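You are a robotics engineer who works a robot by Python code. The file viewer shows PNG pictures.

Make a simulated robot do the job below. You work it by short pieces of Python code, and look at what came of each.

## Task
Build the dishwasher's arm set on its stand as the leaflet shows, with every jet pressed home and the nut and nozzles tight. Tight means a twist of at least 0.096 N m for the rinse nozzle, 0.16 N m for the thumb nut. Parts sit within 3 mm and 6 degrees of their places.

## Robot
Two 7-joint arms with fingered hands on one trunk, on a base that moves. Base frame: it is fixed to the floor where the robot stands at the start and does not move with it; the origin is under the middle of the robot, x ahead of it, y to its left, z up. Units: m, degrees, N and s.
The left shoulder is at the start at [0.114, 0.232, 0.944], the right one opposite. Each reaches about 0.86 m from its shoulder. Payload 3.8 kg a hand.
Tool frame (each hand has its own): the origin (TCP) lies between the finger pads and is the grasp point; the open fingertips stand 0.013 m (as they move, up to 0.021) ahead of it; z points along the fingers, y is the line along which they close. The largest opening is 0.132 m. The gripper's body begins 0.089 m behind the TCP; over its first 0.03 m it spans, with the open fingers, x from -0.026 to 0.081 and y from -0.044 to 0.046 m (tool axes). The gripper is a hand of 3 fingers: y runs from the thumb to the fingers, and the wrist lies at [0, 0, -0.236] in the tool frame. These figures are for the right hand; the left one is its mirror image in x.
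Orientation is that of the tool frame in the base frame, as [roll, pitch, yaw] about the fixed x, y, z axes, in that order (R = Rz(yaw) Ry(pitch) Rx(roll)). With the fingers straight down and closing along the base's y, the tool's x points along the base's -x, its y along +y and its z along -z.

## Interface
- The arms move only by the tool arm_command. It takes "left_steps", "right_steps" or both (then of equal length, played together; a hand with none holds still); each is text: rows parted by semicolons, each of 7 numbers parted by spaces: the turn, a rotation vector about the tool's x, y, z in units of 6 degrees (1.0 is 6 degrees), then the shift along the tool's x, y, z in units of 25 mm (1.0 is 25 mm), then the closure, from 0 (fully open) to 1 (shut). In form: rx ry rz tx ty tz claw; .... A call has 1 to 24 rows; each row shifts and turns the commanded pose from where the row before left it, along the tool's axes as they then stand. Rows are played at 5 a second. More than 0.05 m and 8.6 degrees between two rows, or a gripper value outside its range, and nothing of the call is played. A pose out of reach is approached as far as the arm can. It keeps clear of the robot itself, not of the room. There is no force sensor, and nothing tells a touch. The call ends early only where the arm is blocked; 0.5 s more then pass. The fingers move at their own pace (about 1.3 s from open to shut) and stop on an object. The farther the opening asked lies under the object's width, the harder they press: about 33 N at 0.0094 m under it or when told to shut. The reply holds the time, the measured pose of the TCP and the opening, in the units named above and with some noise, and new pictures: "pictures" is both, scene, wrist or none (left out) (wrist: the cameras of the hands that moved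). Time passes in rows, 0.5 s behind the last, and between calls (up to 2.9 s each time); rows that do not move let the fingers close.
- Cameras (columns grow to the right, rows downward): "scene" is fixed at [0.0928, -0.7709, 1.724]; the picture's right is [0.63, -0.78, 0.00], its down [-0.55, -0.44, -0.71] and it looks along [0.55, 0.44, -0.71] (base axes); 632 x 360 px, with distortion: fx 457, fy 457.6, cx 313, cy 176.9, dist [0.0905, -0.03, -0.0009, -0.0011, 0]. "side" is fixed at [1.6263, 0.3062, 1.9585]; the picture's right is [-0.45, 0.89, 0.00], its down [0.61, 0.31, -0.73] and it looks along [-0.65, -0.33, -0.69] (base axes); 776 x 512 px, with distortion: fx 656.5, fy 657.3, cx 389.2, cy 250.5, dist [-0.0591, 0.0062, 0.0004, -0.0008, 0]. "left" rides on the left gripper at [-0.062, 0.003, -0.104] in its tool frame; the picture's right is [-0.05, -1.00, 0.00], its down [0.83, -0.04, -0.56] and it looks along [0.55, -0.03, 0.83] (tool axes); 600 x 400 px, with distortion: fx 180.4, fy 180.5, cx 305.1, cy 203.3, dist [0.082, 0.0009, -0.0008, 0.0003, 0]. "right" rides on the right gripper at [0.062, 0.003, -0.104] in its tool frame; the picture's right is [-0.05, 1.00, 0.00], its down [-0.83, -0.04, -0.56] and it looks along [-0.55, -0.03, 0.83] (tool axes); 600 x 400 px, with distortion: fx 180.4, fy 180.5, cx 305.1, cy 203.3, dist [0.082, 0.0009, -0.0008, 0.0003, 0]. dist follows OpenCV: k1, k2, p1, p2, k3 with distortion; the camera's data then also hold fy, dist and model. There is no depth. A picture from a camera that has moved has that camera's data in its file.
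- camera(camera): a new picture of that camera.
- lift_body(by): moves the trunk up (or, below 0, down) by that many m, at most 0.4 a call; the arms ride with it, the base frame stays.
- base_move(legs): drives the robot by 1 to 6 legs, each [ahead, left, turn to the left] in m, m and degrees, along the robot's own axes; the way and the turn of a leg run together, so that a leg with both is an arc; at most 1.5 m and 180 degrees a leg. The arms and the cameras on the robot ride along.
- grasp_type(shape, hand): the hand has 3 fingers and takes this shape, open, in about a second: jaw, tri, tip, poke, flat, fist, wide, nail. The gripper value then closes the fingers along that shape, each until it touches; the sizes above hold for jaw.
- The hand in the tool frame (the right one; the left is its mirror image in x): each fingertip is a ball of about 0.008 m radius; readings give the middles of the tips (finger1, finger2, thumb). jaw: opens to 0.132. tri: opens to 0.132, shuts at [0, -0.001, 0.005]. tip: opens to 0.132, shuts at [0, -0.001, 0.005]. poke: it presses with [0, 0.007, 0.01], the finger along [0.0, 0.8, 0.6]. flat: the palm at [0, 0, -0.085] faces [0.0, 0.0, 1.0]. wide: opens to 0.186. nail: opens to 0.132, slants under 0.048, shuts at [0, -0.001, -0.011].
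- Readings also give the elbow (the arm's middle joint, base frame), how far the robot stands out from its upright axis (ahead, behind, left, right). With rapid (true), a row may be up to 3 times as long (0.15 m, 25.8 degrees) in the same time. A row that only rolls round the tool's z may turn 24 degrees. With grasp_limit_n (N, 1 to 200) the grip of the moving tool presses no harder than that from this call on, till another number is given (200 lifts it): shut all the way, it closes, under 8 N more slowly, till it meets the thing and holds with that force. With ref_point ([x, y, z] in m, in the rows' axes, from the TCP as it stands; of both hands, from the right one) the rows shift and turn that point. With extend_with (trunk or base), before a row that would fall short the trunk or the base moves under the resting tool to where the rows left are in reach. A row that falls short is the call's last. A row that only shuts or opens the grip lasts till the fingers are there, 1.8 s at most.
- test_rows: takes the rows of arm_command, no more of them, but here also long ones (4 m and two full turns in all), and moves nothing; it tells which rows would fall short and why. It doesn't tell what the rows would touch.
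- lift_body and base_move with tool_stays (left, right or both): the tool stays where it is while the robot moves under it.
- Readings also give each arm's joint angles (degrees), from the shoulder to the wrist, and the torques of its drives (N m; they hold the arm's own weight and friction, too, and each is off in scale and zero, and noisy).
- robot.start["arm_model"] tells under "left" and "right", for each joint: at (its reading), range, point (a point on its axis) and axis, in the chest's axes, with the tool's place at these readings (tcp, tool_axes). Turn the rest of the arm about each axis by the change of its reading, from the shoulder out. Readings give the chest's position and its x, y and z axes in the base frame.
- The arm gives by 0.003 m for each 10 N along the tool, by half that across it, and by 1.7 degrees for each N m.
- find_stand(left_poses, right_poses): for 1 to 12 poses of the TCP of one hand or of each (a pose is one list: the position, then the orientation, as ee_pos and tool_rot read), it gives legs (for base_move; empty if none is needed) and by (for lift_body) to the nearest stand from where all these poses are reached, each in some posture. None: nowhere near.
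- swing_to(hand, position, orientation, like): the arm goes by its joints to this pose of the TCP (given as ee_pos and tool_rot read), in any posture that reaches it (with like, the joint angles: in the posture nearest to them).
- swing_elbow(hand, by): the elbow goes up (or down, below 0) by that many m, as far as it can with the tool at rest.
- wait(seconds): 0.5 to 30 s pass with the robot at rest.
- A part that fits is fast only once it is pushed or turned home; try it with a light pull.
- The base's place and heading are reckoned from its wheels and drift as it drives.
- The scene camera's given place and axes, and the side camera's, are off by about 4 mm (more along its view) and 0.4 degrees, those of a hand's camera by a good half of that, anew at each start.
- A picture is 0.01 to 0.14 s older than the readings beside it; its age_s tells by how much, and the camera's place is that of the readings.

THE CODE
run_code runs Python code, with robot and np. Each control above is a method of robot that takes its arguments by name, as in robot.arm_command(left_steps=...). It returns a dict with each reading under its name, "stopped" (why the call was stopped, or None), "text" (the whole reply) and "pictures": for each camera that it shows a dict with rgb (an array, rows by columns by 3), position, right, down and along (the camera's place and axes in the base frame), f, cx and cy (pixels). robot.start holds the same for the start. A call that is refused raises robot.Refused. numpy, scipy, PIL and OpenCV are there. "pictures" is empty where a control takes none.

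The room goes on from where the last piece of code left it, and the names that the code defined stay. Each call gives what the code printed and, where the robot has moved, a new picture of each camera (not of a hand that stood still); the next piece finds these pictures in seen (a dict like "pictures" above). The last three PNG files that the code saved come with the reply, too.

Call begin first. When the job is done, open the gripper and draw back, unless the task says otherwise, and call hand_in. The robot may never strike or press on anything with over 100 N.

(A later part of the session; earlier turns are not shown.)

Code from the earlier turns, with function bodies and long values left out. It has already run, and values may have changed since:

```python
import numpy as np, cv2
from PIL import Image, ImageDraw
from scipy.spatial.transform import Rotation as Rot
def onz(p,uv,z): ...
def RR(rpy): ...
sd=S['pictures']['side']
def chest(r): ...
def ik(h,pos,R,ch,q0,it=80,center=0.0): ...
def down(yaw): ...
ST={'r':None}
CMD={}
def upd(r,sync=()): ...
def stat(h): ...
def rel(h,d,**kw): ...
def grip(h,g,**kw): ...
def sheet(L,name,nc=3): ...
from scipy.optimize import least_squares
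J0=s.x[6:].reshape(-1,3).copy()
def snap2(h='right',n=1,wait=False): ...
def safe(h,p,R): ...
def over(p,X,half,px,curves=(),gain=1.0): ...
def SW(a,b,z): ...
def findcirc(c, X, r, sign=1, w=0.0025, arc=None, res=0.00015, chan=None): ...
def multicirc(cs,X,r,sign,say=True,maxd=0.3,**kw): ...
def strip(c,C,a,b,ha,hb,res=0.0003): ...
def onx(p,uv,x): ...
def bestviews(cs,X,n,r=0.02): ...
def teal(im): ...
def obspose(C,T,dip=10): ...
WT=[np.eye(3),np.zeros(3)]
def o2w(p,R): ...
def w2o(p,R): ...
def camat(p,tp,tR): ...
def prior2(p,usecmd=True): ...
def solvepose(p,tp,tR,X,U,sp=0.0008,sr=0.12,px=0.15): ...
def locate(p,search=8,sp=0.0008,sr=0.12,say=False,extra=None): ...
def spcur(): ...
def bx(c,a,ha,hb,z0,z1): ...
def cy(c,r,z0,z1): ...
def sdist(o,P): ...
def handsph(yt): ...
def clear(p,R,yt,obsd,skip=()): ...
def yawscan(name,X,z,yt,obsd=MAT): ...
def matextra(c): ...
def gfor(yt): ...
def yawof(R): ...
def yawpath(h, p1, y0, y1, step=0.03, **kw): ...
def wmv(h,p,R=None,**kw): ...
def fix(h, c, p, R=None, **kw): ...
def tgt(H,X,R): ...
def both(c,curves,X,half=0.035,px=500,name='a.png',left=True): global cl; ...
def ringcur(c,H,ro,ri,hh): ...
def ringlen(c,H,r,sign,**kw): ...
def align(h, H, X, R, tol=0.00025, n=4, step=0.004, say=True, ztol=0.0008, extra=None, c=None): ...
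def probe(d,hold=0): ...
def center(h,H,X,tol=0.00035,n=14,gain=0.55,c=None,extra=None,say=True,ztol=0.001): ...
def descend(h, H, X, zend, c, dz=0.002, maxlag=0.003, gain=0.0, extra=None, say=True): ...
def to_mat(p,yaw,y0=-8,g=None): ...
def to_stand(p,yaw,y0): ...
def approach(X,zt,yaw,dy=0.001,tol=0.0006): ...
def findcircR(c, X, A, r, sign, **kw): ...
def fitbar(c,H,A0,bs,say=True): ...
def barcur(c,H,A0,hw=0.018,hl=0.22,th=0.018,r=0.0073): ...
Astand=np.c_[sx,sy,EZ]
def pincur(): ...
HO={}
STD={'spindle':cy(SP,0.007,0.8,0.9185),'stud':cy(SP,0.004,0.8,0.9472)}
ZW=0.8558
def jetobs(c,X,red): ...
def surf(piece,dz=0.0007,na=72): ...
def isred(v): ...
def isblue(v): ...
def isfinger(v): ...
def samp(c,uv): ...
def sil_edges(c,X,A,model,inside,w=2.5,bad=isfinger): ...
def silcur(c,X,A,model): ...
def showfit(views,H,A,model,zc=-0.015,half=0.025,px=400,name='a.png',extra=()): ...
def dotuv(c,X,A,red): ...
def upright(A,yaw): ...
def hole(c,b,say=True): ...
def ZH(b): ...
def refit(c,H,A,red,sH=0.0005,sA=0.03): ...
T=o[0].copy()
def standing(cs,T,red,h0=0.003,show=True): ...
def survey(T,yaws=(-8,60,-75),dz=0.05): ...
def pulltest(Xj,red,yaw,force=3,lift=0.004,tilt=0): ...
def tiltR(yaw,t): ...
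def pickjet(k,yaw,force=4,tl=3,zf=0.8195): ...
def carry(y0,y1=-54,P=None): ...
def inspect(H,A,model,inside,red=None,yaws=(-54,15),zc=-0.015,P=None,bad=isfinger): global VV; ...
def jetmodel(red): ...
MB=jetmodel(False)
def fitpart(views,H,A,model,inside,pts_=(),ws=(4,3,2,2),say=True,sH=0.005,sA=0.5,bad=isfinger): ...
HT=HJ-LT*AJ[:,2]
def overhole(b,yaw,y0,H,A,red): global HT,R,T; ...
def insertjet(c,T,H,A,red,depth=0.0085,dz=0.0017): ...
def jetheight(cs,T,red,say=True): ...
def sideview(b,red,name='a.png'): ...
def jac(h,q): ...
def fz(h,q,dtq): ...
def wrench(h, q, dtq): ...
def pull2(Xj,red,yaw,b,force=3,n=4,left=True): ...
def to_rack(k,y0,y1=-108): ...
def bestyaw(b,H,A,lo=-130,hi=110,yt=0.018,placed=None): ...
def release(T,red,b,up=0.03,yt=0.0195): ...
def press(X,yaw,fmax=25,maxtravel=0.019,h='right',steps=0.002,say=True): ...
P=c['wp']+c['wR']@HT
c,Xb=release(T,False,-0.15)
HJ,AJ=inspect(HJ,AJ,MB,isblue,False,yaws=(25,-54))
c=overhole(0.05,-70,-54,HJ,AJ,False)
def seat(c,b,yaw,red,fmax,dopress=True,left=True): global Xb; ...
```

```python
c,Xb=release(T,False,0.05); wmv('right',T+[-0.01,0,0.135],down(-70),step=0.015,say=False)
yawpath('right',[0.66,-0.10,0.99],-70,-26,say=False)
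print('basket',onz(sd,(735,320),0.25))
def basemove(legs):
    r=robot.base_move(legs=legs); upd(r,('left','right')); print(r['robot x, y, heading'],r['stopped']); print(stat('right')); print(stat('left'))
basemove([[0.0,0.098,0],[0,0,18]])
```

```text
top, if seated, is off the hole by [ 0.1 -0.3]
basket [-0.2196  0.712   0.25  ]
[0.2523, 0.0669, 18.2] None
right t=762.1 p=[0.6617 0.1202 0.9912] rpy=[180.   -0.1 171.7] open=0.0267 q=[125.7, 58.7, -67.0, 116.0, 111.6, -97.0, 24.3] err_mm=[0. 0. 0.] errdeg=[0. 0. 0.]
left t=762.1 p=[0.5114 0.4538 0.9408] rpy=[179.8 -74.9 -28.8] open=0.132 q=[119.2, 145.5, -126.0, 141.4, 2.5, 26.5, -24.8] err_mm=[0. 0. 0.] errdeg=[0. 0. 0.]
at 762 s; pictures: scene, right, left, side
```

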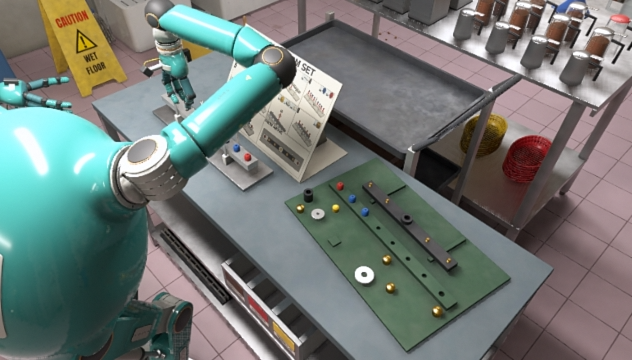

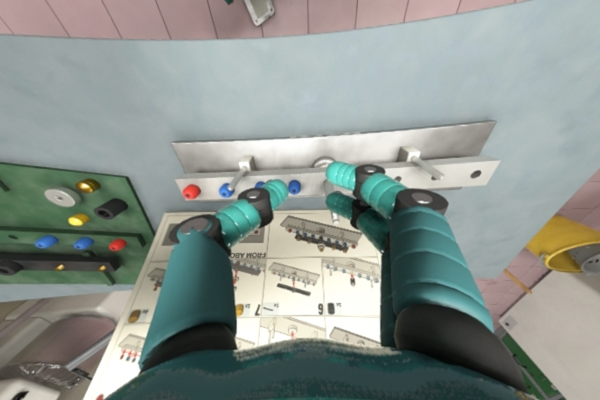

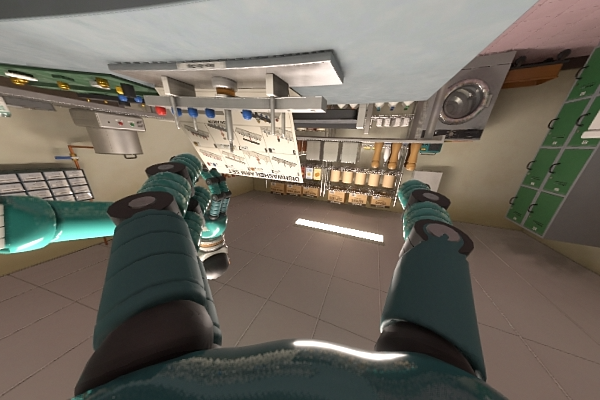

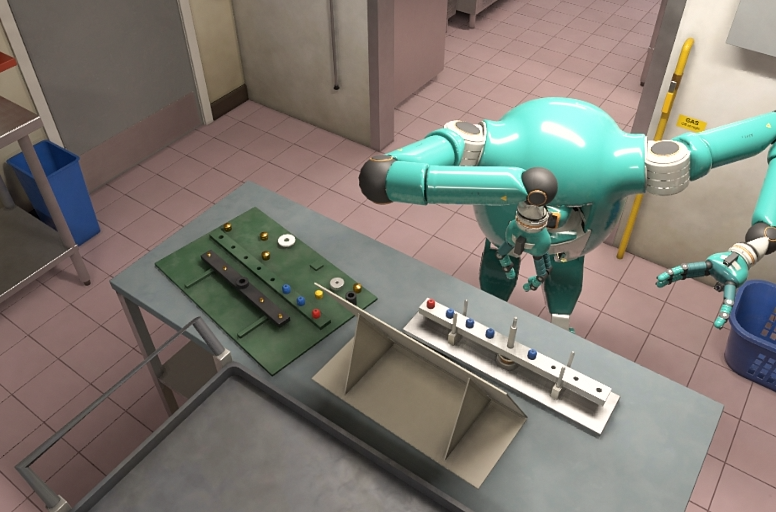

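```python
def reWT(poses):
    raws=[];cs=[]
    for p_,R_ in poses:
        if not safe('right',*w2o(p_,R_)): continue
        wmv('right',p_,R_,say=False); p=snap2(n=2); c=locate(p,24,0.01,1.0,True); raws.append(p); cs.append(c)
    W0=[WT[0].copy(),WT[1].copy()]; WT[0]=np.eye(3); WT[1]=np.zeros(3); PR=[prior2(p) for p in raws]
    def f(x):
        Rz=RR([0,0,np.degrees(x[3])]); return np.concatenate([np.r_[(Rz@P+x[:3]-c['wp'])/0.0005,Rot.from_matrix(Rz@R_@c['wR'].T).as_rotvec()[2]/0.0015] for (P,R_),c in zip(PR,cs)])
    s_=least_squares(f,np.zeros(4),x_scale=1e-3); WT[0]=RR([0,0,np.degrees(s_.x[3])]); WT[1]=s_.x[:3].copy(); print('WT',s_.x,s_.fun.round(1))
    return [locate(p) for p in raws]
WV=reWT([(SW(-0.03,-0.02,0.99),down(-8)),(SW(0,0.12,0.985),down(-8)),(SW(0,0.18,0.95),down(-30)),(SW(0,0.17,0.95),down(-90)),(SW(0,0.13,0.98),down(40)),(SW(-0.01,-0.16,0.985),down(-8))])
for b in(0.1,0.15,0.2):
    X,r_=multicirc(WV,HO[b],0.0058 if abs(b)>0.19 else 0.0048,1,maxd=0.3,w=0.003); HO[b]=X; print('   ',b,((X-SW(0,b,ZW))@Astand*1000).round(2))
pL,RL=obspose([0.575,0.475,0.905],[0.70,0.22,0.9],15); ch=chest(ST['r']); print(pL,ik('left',*w2o(pL,RL),ch,ST['r']['left_joint angles'],center=.3)); safe('left',*w2o(pL,RL))
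```

```text
loc right n 119 res 0.09 dev mm [-0.3  1.7  0.9] deg [-0.01 -0.05 -0.03] tcp [0.6936 0.1259 0.9912]
loc right n 113 res 0.09 dev mm [-0.7  1.8 -0.1] deg [-0.02 -0.01  0.05] tcp [0.7425 0.2604 0.9862]
loc right n 70 res 0.11 dev mm [-0.1  1.5 -0.1] deg [-0.04 -0.07  0.08] tcp [0.7511 0.32   0.9516]
loc right n 54 res 0.12 dev mm [-0.6  1.7 -0. ] deg [0.02 0.   0.03] tcp [0.7498 0.3095 0.9505]
loc right n 61 res 0.08 dev mm [-0.9  0.9  0.6] deg [-0.   -0.21  0.06] tcp [0.743  0.2703 0.9818]
loc right n 87 res 0.08 dev mm [-1.   0.9  0.1] deg [-0.07 -0.19 -0.03] tcp [ 0.6933 -0.014   0.9861]
WT [-0.0005  0.0012  0.0002  0.0003] [-0.6 -0.6 -1.3  0.6  0.1 -0.7  0.7 -0.4 -1.  -0.1  0.7 -0.8 -0.1 -0.5  0.5 -0.1  0.6  1.  -0.8 -0.5  1.   1.   0.2  0.6]
[0.7409 0.2404 0.8561] dia 9.7 5 med px 0.15
    0.1 [-1.09  0.69  0.34]
[0.7475 0.29   0.8562] dia 9.7 4 med px 0.14
    0.15 [-1.54  0.71  0.37]
[0.7542 0.3396 0.856 ] dia 11.9 3 med px 0.19
    0.2 [-1.74  0.8   0.17]
[0.629  0.3717 0.938 ] (array([ 83.9287,  99.0503, -79.0451, 115.9698,   6.1561,  41.9251, -22.3171]), np.float64(1.2424367697160632e-05), np.float64(28.030181266125354), array([0.2681, 0.6413, 1.1292]))
at 774 s; pictures: scene, right, side
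```

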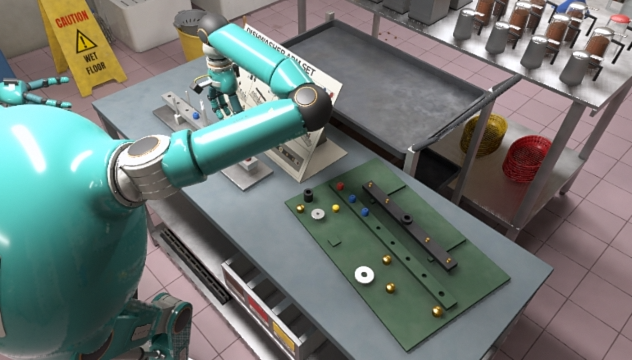

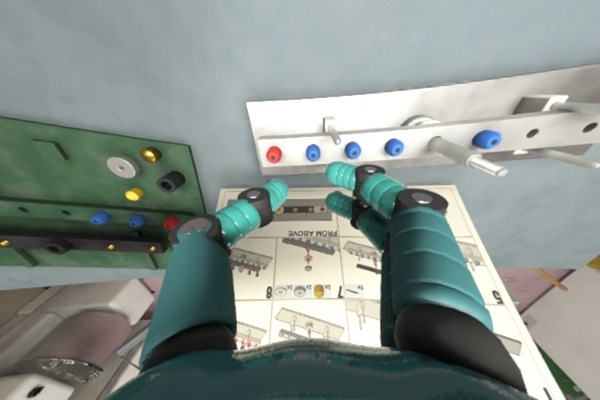

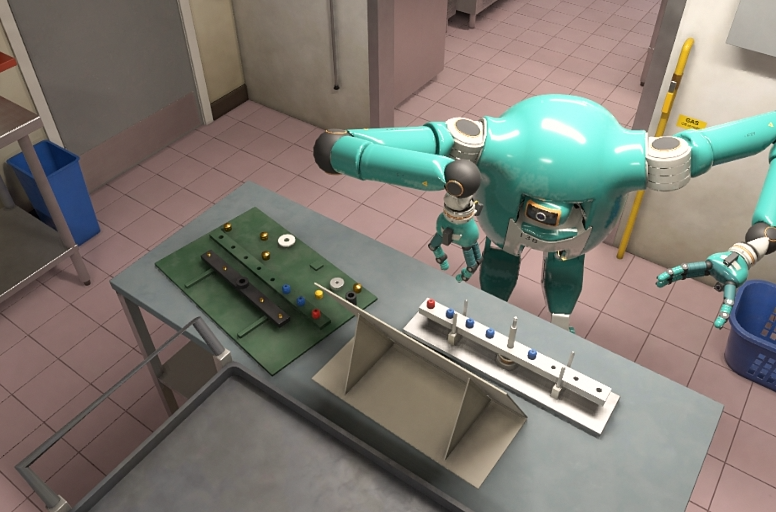

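```python
pL,RL=obspose([0.53,0.45,0.905],[0.70,0.215,0.9],15)
if safe('left',*w2o(pL,RL)): wmv('left',pL,RL)
PI=np.array([0.648,0.287,0.925])
def to_rack(k,y0,y1=-108):
    yawpath('right',[0.68,-0.10,0.98],y0,(y0+y1)/2,say=False); yawpath('right',[0.72,-0.33,0.94],(y0+y1)/2,y1,say=False); wmv('right',J0[k]+[0,0,0.07],down(y1),say=False)
def carry(y0,y1=-75,P=None):
    P=PI if P is None else P
    w=o2w(*CMD['right'])[0]; wmv('right',[w[0],w[1],0.9],say=False); yawpath('right',[0.72,-0.3,0.95],y0,y1,say=False); wmv('right',[0.66,-0.05,0.98],down(y1),say=False); wmv('right',[0.64,0.2,0.975],down(y1),say=False)
to_rack(2,-8); print(stat('right'))
HJ,AJ,c=pickjet(2,-108,zf=0.8212); Image.open('a.png').save('b.png')
```

```text
left t=776.0 p=[0.6009 0.3571 0.9387] rpy=[-179.4  -74.8  -54.7] open=0.132 q=[133.3, 108.5, -133.8, 130.6, 19.7, 29.1, -37.3] err_mm=[-0.5  1.1  1. ] errdeg=[ 0.3 -0.   0. ]
right t=781.2 p=[ 0.7749 -0.4025  0.8969] rpy=[179.9  -0.2  72. ] open=0.0267 q=[100.0, 124.9, -87.6, 95.5, 109.4, -78.6, 27.8] err_mm=[-1.7  0.3 -0.6] errdeg=[ 0.2 -0.2  0. ]
tips [ 0.0205  0.0064  0.0211  0.0047 -0.0223  0.0041] jet seen off [-0.1  0.1  0. ]
center [0.44, 0.4] err [-0.37 -0.14 -0.24] n 0 res 0.00
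tips [ 0.0128  0.0047  0.0144  0.0056 -0.0141  0.0036] 0.0111 moved by [ 0.9 -0.   0. ]
fit H [-0.25  3.04 -1.51] axis [ 0.019  0.088 -0.996] lean 5.2 n [19] med 0.01 dil [0.59] left du [0. 0.]
tips [ 0.0128  0.0047  0.0144  0.0056 -0.0141  0.0036] 0.0116
at 790 s; pictures: scene, right, left, side, a.png, b.png
```

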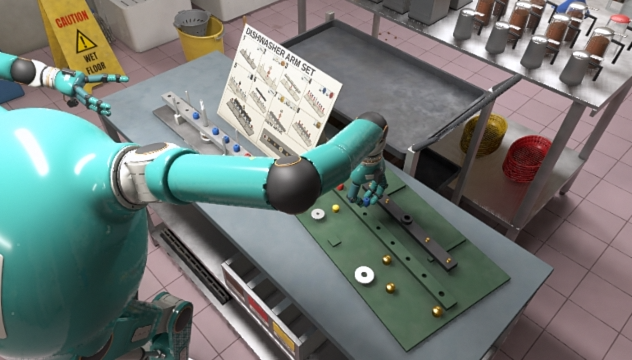

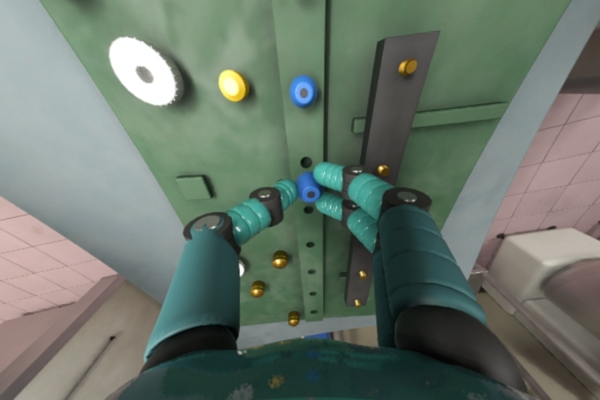

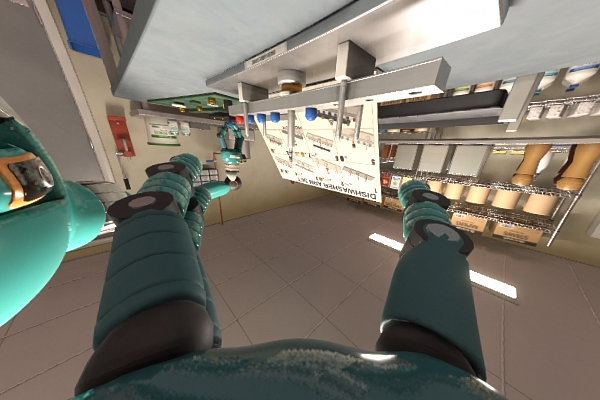

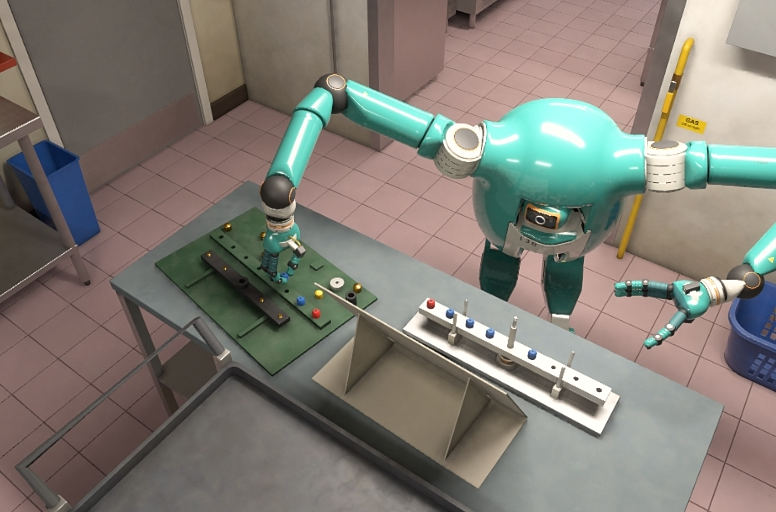

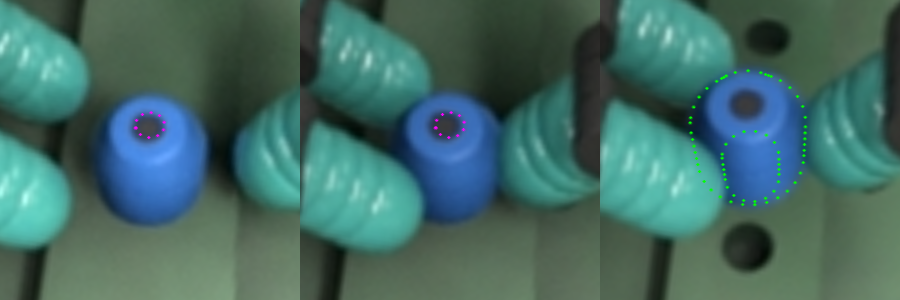

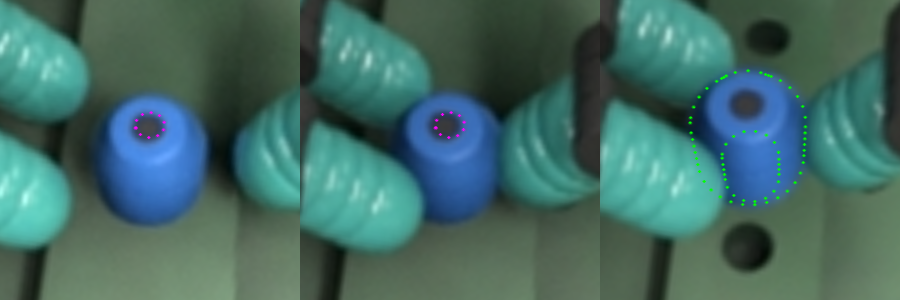

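```python
carry(-108); print(stat('right'))
HJ,AJ=inspect(HJ,AJ,MB,isblue,False,yaws=(10,-75)); Image.open('a.png').save('c.png')
out=bestyaw(0.1,HJ,AJ,-130,-60)
c=overhole(0.1,out[0][1],-75,HJ,AJ,False)
```

```text
right t=797.2 p=[0.6396 0.1996 0.9743] rpy=[-180.    -0.1  104.9] open=0.0123 q=[127.5, 44.0, -70.2, 106.9, 107.6, -94.8, 95.7] err_mm=[-1.   1.  -0.5] errdeg=[ 0.1  0.  -0.1]
n 43 68 res 0.09 0.12
n 25 67 res 0.15 0.14
fit H [ 0.47  3.03 -2.67] axis [ 0.019  0.068 -0.997] lean 4.1 n [48, 27, 47, 42] med 0.15 dil [-0.08 -0.13  0.07 -0.04] left du [ 0.05 -1.78]
[(-112, 4.8), (-109, 3.9), (-115, 3.2), (-106, 2.6), (-118, 1.6), (-103, 1.3), (-121, -0.1), (-100, -0.1)]
clear [(np.float64(4.5), 'pin-11'), (np.float64(4.5), 'pin-11'), (np.float64(4.6), 'pin-11'), (np.float64(6.6), 'pin11'), (np.float64(14.7), 'pin-11')]
loc right n 48 res 0.09 dev mm [ 0.2  0.8 -0.5] deg [-0.01 -0.02 -0.06] tcp [0.7386 0.2407 0.9121]
hole 0.1 (array([ 0.13, -0.12, -0.09]), 'dia 9.8', 'med 0.14', 'ok 1.00')
fit H [ 0.37  2.99 -2.67] axis [ 0.044  0.066 -0.997] lean 4.6 n [23] med 0.04 dil [-0.13] left du [0. 0.]
tip change [-0.79  0.02 -0.02]
at 808 s; pictures: scene, right, side, c.png, a.png
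```

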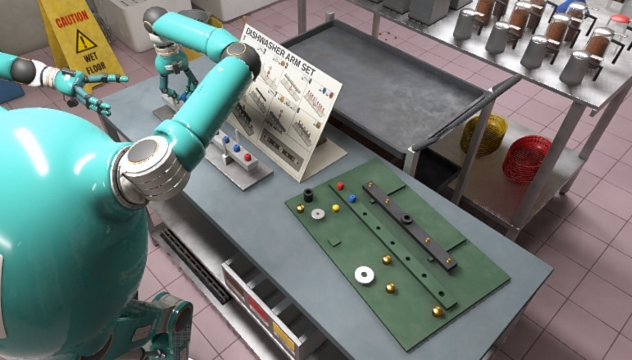

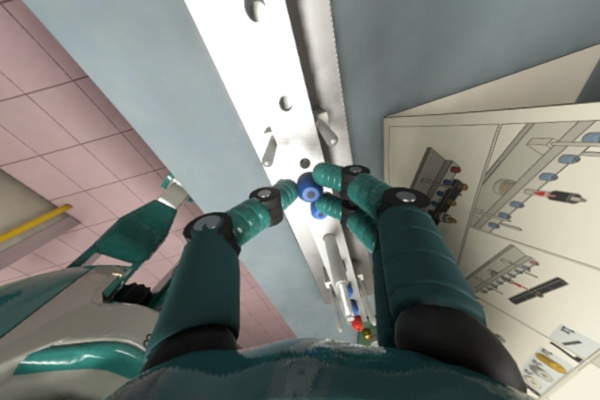

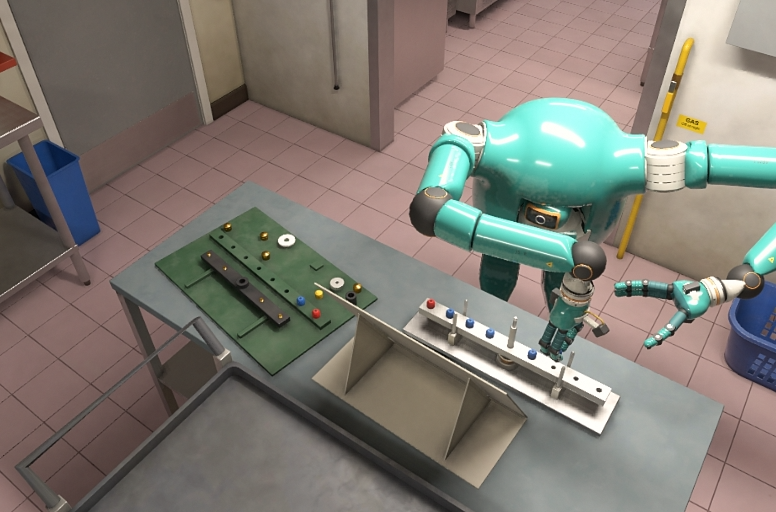

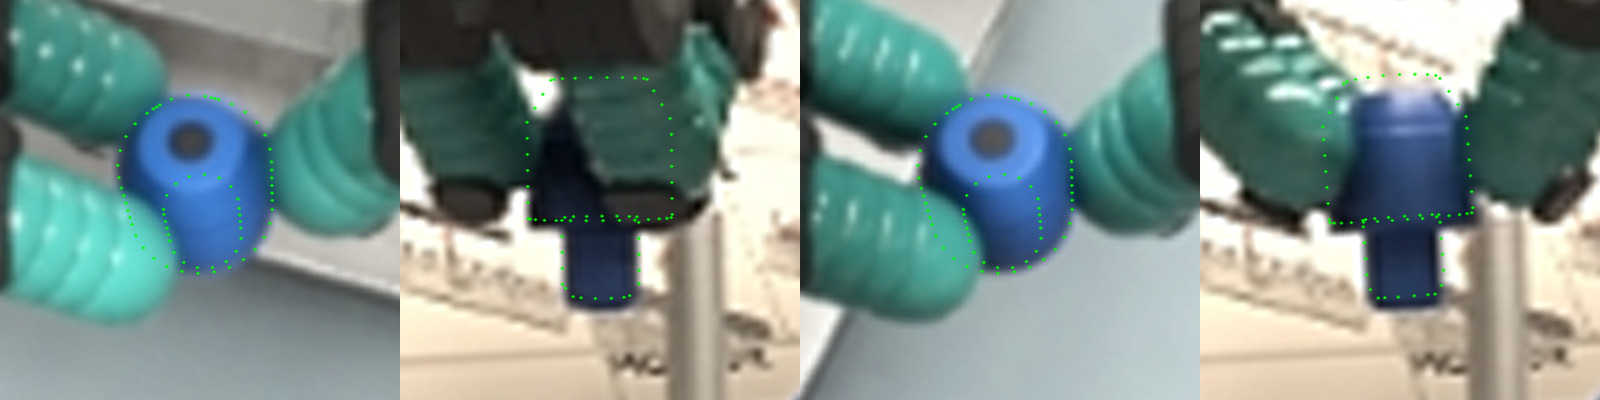

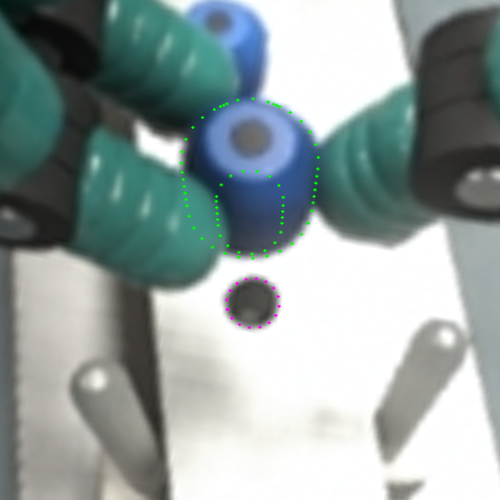

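```python
yw=out[0][1]
seat(c,0.1,yw,False,19)
```

```text
center [0.83, 0.9, 0.18] err [0.15 0.1  0.1 ] n 33 res 0.12
  depth -0.5 lag 0.7 lat [-0.02  0.01] dot px [ 0.52 -0.34] dtq [-0.2 -0.9 -0.4 -0.3]
  depth 1.1 lag 0.8 lat [-0.05  0.15] dot px [ 0.41 -0.21] dtq [ 0.2 -0.8 -0.2 -0.2]
  depth 3.3 lag 0.3 lat [-0.02  0.19] dot px [ 0.46 -0.17] dtq [ 0.2 -0.6 -0.1  0.1]
  depth 4.2 lag 1.1 lat [-0.21  0.23] dot px [ 0.35 -0.12] dtq [ 0.2 -0.9 -0.2 -0. ]
  depth 6.5 lag 0.5 lat [-0.11  0.18] dot px [ 0.34 -0.13] dtq [ 0.1 -0.8 -0.1  0.1]
top, if seated, is off the hole by [-0.6 -0.3]
press F [1.3, 0.6, 4.3, 8.0, 9.5, 14.2, 17.4, 18.0, 20.1] pt [-1.   1.6 -6.2]
center [1.32, 1.88, 0.59] err [ 0.39  0.44 -0.38] n 23 res 0.10
hand [ 0.5 -0.8  0.2] F [-2.6  0.9 -0.2] jet top [ 0.6 -0.2 -1. ] 0.0092
hand [ 0.4 -0.8  0.8] F [-2.4  0.9  2.2] jet top [ 0.6 -0.2 -0.8] 0.0091
hand [ 0.6 -0.5  3.5] F [-2.1  1.1  2.1] jet top [ 0.6 -0.2 -1. ] 0.0084
at 841 s; pictures: scene, right, side, b.png, a.png
```

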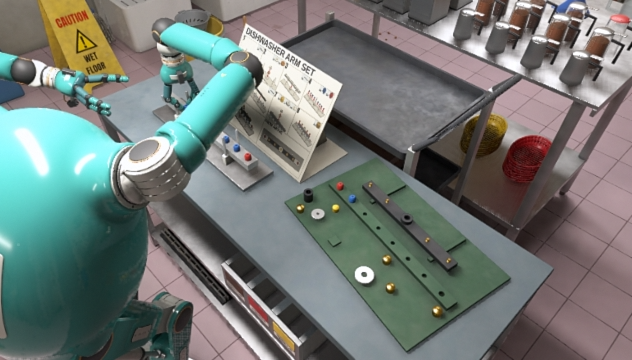

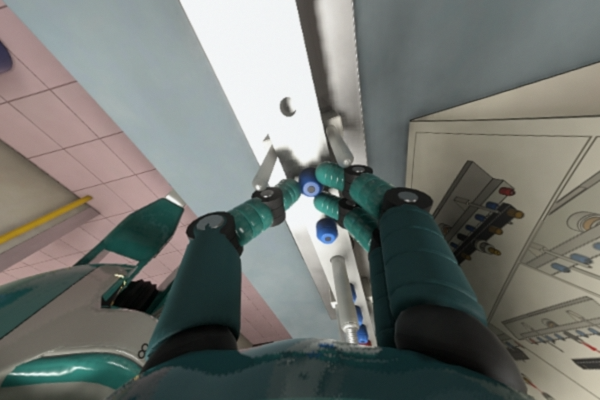

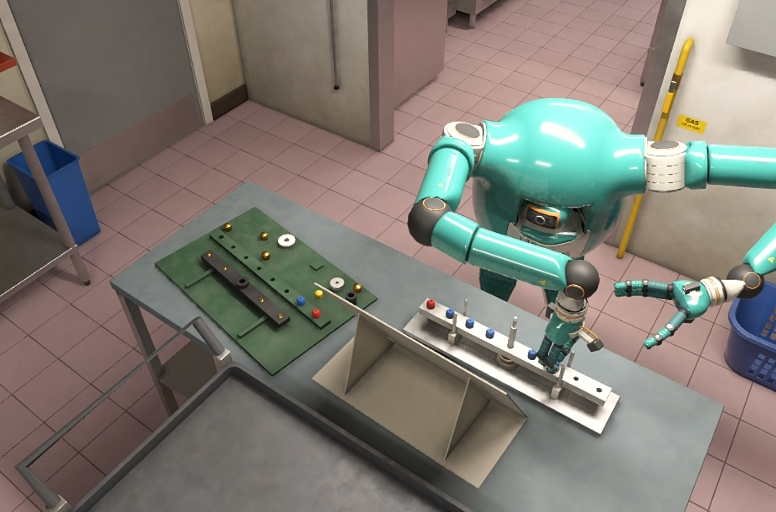

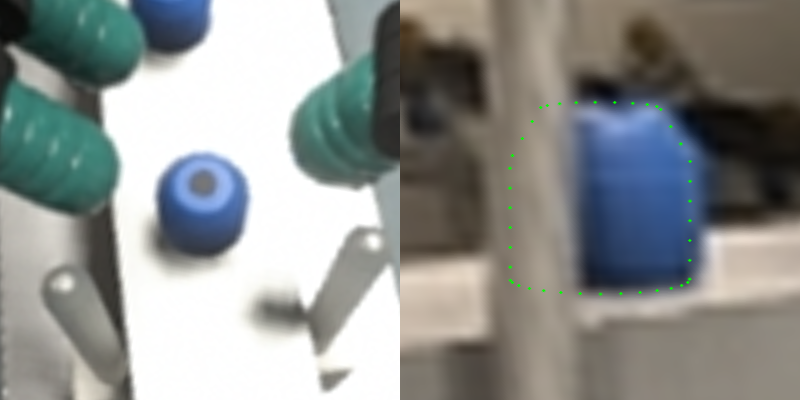

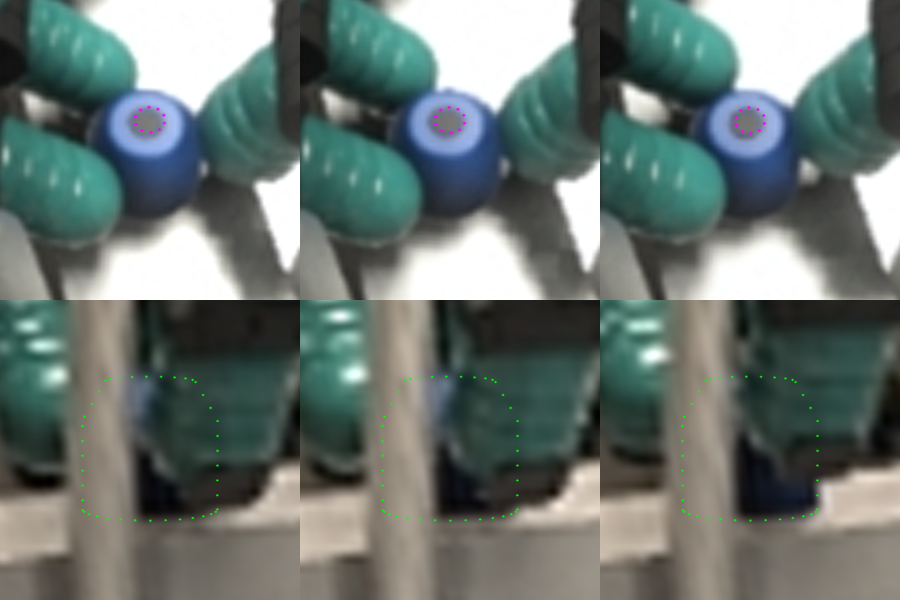

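```python
c,Xb=release(T,False,0.1)
print(Xb)
r=wmv('right',T+[0,0,0.135],down(yw),step=0.015)
import inspect as _insp
import types
fl=[k for k,v in globals().items() if isinstance(v,types.FunctionType)]
print(fl)
```

```text
top, if seated, is off the hole by [-0.2  0.1]
[0.7409 0.2404 0.8732]
right t=845.0 p=[0.7397 0.2383 0.9911] rpy=[179.9   0.   67.9] open=0.026 q=[129.9, 38.5, -74.1, 80.5, 105.3, -97.9, 112.1] err_mm=[-2.  -0.5  0.3] errdeg=[-0.  -0.1 -0.1]
['crop', 'K_of', 'Rc', 'ray', 'proj', 'onz', 'tri', 'RR', 'rpy', 'B', 'C', 'fkc', 'chest', 'fk', 'ik', 'down', 'sols', 'chb', 'upd', 'meas', 'rows_to', 'txt', 'stat', 'play', 'path', 'mv', 'rel', 'test', 'grip', 'cam', 'ony', 'leafpose', 'swq', 'rect', 'goto', 'snap', 'sheet', 'least_squares', 'top', 'top2w', 'jetdot', 'corr', 'res', 'camfrom', 'src', 'snap2', 'vis_t', 'best', 'cal', 'look', 'safe', 'dog', 'teal', 'patch', 'subpix', 'inview', 'lmatch', 'mkLM', 'prior', 'runBA', 'lookbasis', 'look2uv', 'circ', 'over', 'box', 'setyaw', 'SW', 'standcur', 'findcirc', 'multicirc', 'strip', 'onx', 'bestviews', 'obspose', 'o2w', 'w2o', 'camat', 'prior2', 'solvepose', 'locate', 'spcur', 'bx', 'cy', 'sdist', 'handsph', 'clear', 'yawscan', 'matextra', 'gfor', 'yawof', 'yawpath', 'wmv', 'fix', 'tgt', 'both', 'ringcur', 'ringlen', 'align', 'probe', 'center', 'descend', 'to_mat', 'to_stand', 'approach', 'findcircR', 'fitbar', 'barcur', 'pincur', 'jetobs', 'pickjet', 'surf', 'jetmodel', 'isred', 'isblue', 'isfinger', 'samp', 'sil_edges', 'fitpart', 'silcur', 'showfit', 'dotuv', 'upright', 'hole', 'ZH', 'refit', 'standing', 'jetheight', 'survey', 'pulltest', 'tiltR', 'carry', 'inspect', 'overhole', 'insertjet', 'sideview', 'jac', 'fz', 'press', 'wrench', 'pull2', 'to_rack', 'bestyaw', 'release', 'seat', 'basemove', 'reWT']
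at 845 s; pictures: scene, right, side
```

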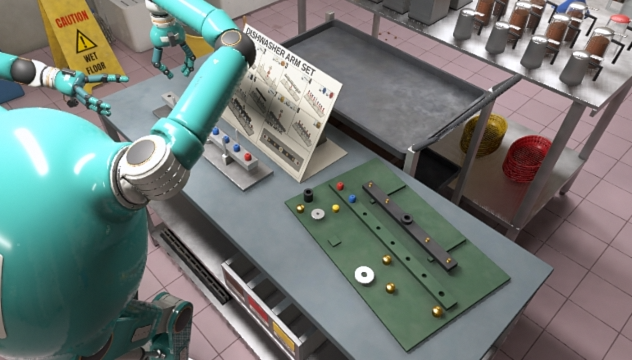

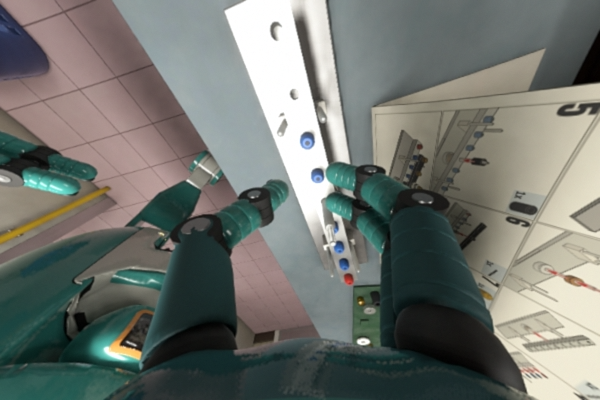

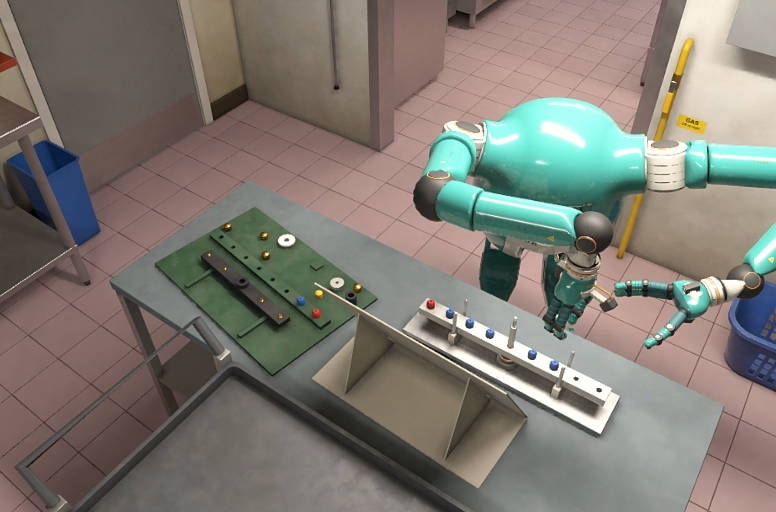

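```python
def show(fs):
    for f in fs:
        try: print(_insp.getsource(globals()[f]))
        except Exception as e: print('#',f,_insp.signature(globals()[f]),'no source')
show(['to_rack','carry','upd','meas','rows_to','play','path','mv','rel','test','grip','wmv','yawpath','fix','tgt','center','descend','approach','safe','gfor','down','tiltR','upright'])
```

```text
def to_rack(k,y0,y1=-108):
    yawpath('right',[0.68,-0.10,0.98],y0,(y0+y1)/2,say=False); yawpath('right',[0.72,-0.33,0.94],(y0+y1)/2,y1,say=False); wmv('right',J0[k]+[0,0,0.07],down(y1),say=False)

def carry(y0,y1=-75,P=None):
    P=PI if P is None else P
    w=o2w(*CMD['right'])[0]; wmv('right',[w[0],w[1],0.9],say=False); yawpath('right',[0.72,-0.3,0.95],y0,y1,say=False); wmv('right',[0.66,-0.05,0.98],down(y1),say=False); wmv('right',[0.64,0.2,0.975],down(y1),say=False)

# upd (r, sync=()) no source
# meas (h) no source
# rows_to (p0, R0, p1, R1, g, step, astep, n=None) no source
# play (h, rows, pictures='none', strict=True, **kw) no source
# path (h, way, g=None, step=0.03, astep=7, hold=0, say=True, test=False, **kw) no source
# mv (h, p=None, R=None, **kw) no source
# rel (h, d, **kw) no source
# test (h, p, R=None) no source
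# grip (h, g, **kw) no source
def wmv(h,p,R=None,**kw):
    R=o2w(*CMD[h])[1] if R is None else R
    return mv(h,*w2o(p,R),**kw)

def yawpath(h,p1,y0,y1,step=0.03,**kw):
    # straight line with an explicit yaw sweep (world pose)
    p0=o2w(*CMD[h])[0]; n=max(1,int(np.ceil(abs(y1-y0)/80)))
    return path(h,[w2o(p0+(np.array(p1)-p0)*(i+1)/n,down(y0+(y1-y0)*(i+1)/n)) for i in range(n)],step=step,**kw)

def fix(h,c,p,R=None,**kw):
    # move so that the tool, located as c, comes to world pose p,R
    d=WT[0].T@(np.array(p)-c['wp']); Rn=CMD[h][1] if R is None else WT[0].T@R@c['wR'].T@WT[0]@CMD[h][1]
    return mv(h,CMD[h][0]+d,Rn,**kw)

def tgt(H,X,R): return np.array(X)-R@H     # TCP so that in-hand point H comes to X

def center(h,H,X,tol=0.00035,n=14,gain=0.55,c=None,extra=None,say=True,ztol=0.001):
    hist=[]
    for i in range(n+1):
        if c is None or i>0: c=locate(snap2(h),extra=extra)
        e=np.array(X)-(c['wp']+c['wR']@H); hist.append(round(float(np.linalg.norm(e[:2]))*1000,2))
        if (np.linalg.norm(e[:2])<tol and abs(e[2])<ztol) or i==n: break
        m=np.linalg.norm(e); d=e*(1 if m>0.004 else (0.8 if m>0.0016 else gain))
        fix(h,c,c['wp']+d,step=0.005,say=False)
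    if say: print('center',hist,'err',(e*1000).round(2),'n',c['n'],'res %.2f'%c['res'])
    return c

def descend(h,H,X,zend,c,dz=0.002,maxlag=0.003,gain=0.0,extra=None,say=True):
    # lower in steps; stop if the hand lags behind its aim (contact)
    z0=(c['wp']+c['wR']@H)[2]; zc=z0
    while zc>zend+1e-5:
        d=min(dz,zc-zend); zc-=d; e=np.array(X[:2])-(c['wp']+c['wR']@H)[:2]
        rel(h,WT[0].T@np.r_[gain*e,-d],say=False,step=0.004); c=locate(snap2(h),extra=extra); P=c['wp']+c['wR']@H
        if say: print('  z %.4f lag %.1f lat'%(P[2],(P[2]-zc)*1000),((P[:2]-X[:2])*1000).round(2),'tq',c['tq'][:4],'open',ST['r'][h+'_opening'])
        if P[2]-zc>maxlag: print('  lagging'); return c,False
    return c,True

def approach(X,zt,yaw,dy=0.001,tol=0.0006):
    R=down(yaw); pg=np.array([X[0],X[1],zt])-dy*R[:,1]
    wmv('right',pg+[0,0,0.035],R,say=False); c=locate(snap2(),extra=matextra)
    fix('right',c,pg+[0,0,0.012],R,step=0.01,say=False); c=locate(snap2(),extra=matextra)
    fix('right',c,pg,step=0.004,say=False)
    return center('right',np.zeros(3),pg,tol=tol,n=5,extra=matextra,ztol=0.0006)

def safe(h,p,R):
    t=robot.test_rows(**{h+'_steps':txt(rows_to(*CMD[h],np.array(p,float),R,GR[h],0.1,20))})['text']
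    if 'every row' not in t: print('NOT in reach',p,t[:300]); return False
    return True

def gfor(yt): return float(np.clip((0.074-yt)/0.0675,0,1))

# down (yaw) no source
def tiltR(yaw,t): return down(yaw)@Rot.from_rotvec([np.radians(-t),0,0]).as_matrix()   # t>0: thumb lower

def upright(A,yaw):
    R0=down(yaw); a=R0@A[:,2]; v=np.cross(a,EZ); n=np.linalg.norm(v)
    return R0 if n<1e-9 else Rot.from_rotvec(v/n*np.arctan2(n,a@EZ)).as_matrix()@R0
at 845 s; pictures: none, as the robot has not moved
```

```python
to_rack(1,yw); HJ,AJ,c=pickjet(1,-108,zf=0.8212); print(HJ,AJ[:,2])
```

```text
tips [ 0.0212  0.0046  0.0211  0.0058 -0.0208  0.0033] jet seen off [-0.1  0.1  0. ]
center [1.17, 0.78, 0.78, 0.32] err [ 0.32  0.02 -0.22] n 2 res 0.02
tips [ 0.0128  0.0054  0.0127  0.0054 -0.0141  0.0037] 0.0109 moved by [-0.7  0.3  0. ]
fit H [ 0.11  2.68 -1.64] axis [ 0.004  0.05  -0.999] lean 2.9 n [25] med 0.03 dil [0.35] left du [0. 0.]
tips [ 0.0128  0.0054  0.0127  0.0054 -0.0141  0.0037] 0.0109
[ 0.0001  0.0027 -0.0016] [ 0.0041  0.0501 -0.9987]
at 861 s; pictures: scene, right, side, a.png
```

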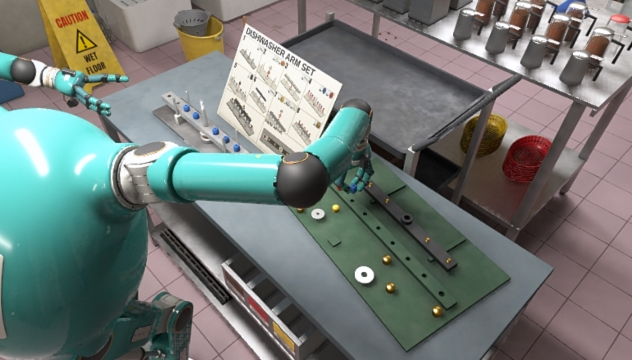

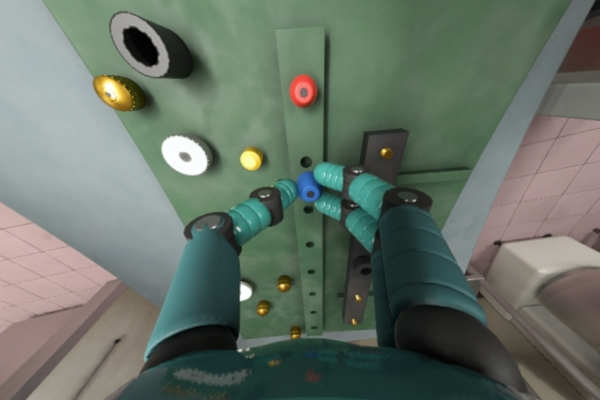

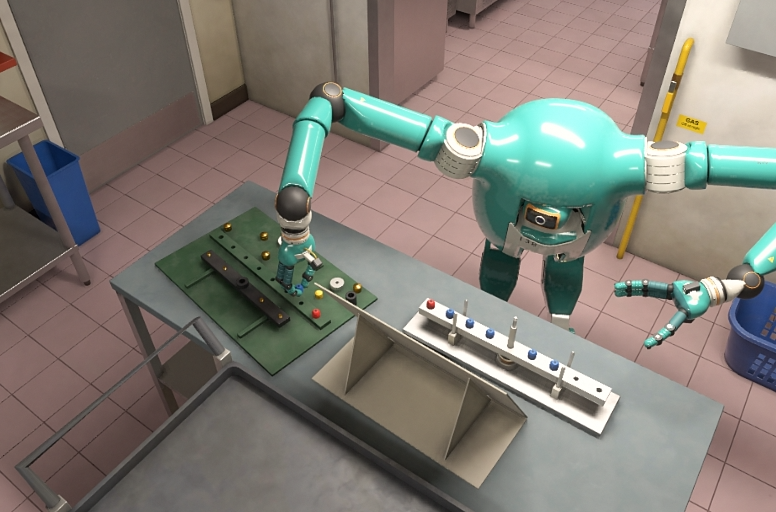

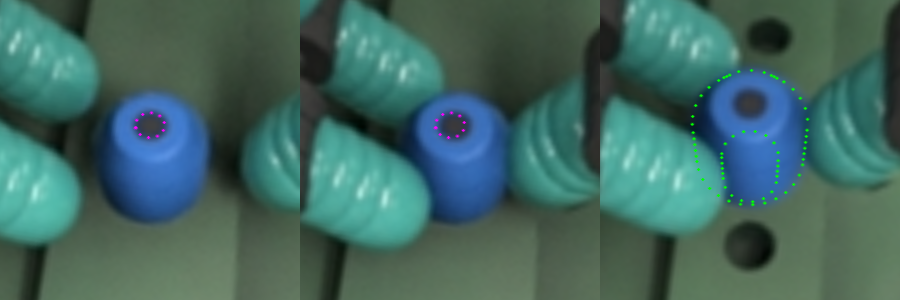

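```python
carry(-108); HJ,AJ=inspect(HJ,AJ,MB,isblue,False,yaws=(10,-75)); out=bestyaw(0.15,HJ,AJ)
print([(y,round(1000*float(d),1)) for d,y in sorted(out,key=lambda t:t[1])])
```

```text
n 43 69 res 0.07 0.14
n 22 73 res 0.16 0.14
fit H [ 0.25  3.57 -1.37] axis [ 0.014  0.095 -0.995] lean 5.5 n [51, 26, 50, 44] med 0.10 dil [-0.11  0.02 -0.08 -0.11] left du [-0.29 -0.83]
[(-85, 5.2), (71, 5.1), (68, 4.7), (-82, 4.4), (-88, 3.9), (74, 3.9), (2, 3.6), (-16, 3.6)]
[(-130, -11.2), (-127, -12.9), (-124, -14.1), (-121, -13.9), (-118, -12.5), (-115, -10.8), (-112, -9.1), (-109, -7.3), (-106, -5.6), (-103, -3.8), (-100, -2.1), (-97, -0.5), (-94, 0.9), (-91, 2.4), (-88, 3.9), (-85, 5.2), (-82, 4.4), (-79, 2.7), (-76, 1.0), (-73, -0.7), (-70, -2.4), (-67, -4.2), (-64, -5.9), (-61, -7.7), (-58, -9.4), (-55, -11.1), (-52, -12.8), (-49, -14.0), (-46, -13.5), (-43, -11.9), (-40, -10.2), (-37, -8.5), (-34, -6.8), (-31, -5.0), (-28, -3.3), (-25, -1.5), (-22, 0.2), (-19, 1.9), (-16, 3.6), (-13, 3.2), (-10, 3.0), (-7, 2.9), (-4, 2.9), (-1, 3.2), (2, 3.6), (5, 2.7), (8, 0.9), (11, -0.9), (14, -2.7), (17, -4.5), (20, -6.3), (23, -8.1), (26, -9.9), (29, -11.7), (32, -13.4), (35, -14.5), (38, -13.1), (41, -11.4), (44, -9.6), (47, -7.8), (50, -6.0), (53, -4.2), (56, -2.4), (59, -0.6), (62, 1.2), (65, 3.0), (68, 4.7), (71, 5.1), (74, 3.9), (77, 2.6), (80, 1.3), (83, -0.1), (86, -1.5), (89, -3.0), (92, -4.4), (95, -6.0), (98, -7.7), (101, -9.3), (104, -11.0), (107, -12.6)]
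at 873 s; pictures: scene, right, side, a.png
```

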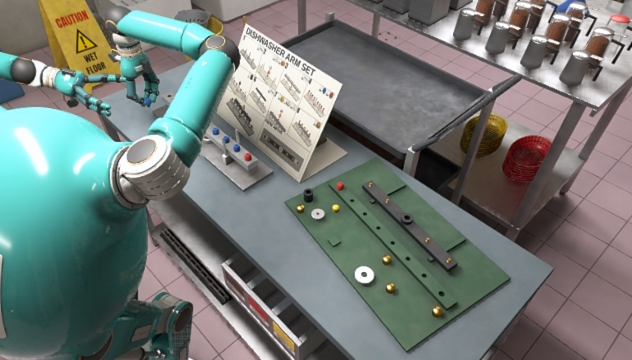

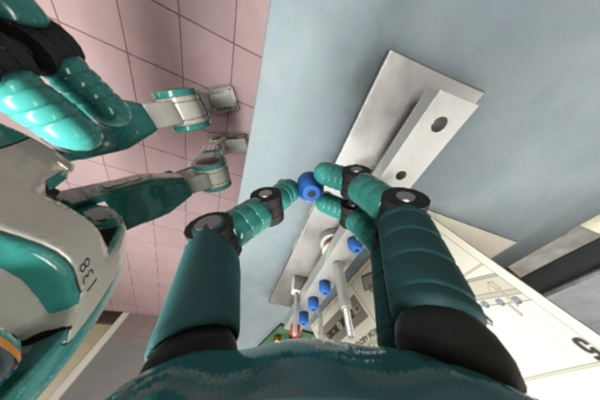

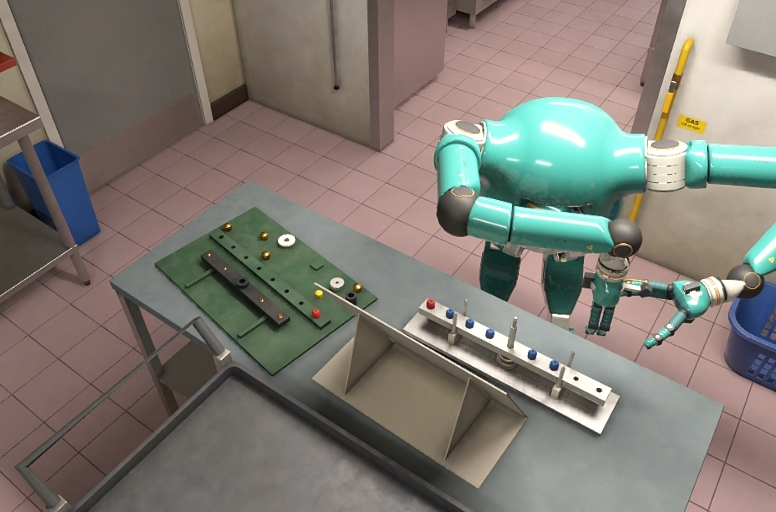

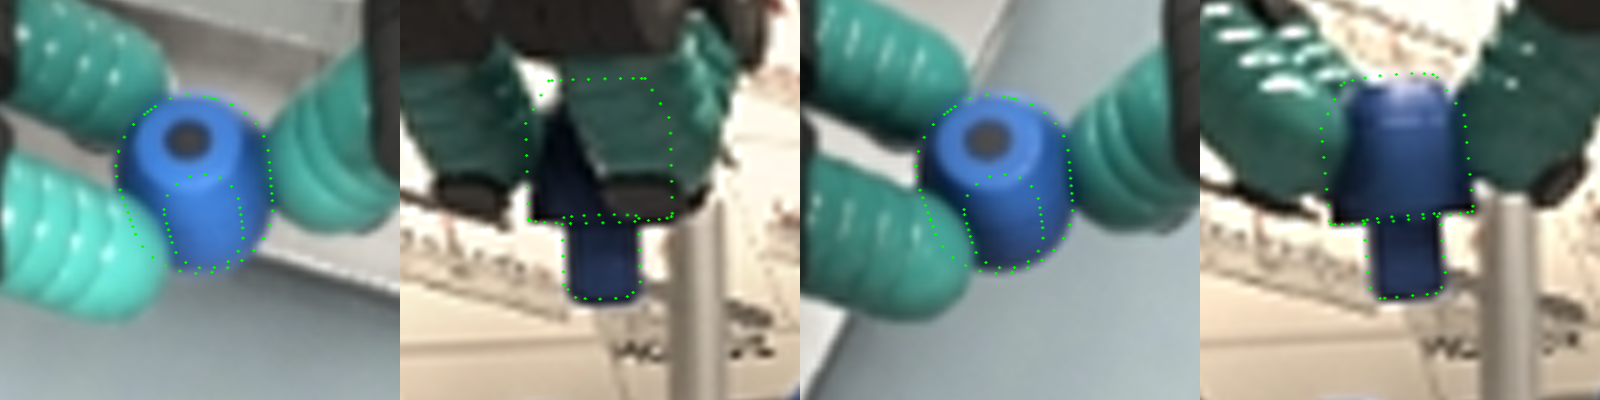

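```python
yw=-85
c=overhole(0.15,yw,-75,HJ,AJ,False); print(T,HO[0.15])
```

```text
clear [(np.float64(4.9), 'pin11'), (np.float64(4.9), 'pin11'), (np.float64(4.9), 'pin11'), (np.float64(7.7), 'pin11'), (np.float64(16.0), 'pin-11')]
loc right n 37 res 0.08 dev mm [-0.4 -0.  -0.4] deg [0.04 0.01 0.08] tcp [0.7422 0.2906 0.9149]
hole 0.15 (array([ 0.11,  0.09, -0.02]), 'dia 9.8', 'med 0.01', 'ok 1.00')
fit H [ 0.13  3.04 -1.5 ] axis [ 0.007  0.048 -0.999] lean 2.8 n [44] med 0.04 dil [0.16] left du [0. 0.]
tip change [ 0.06  0.73 -0.03]
[0.7476 0.29   0.8561] [0.7475 0.29   0.8562]
at 877 s; pictures: scene, right, side, a.png
```

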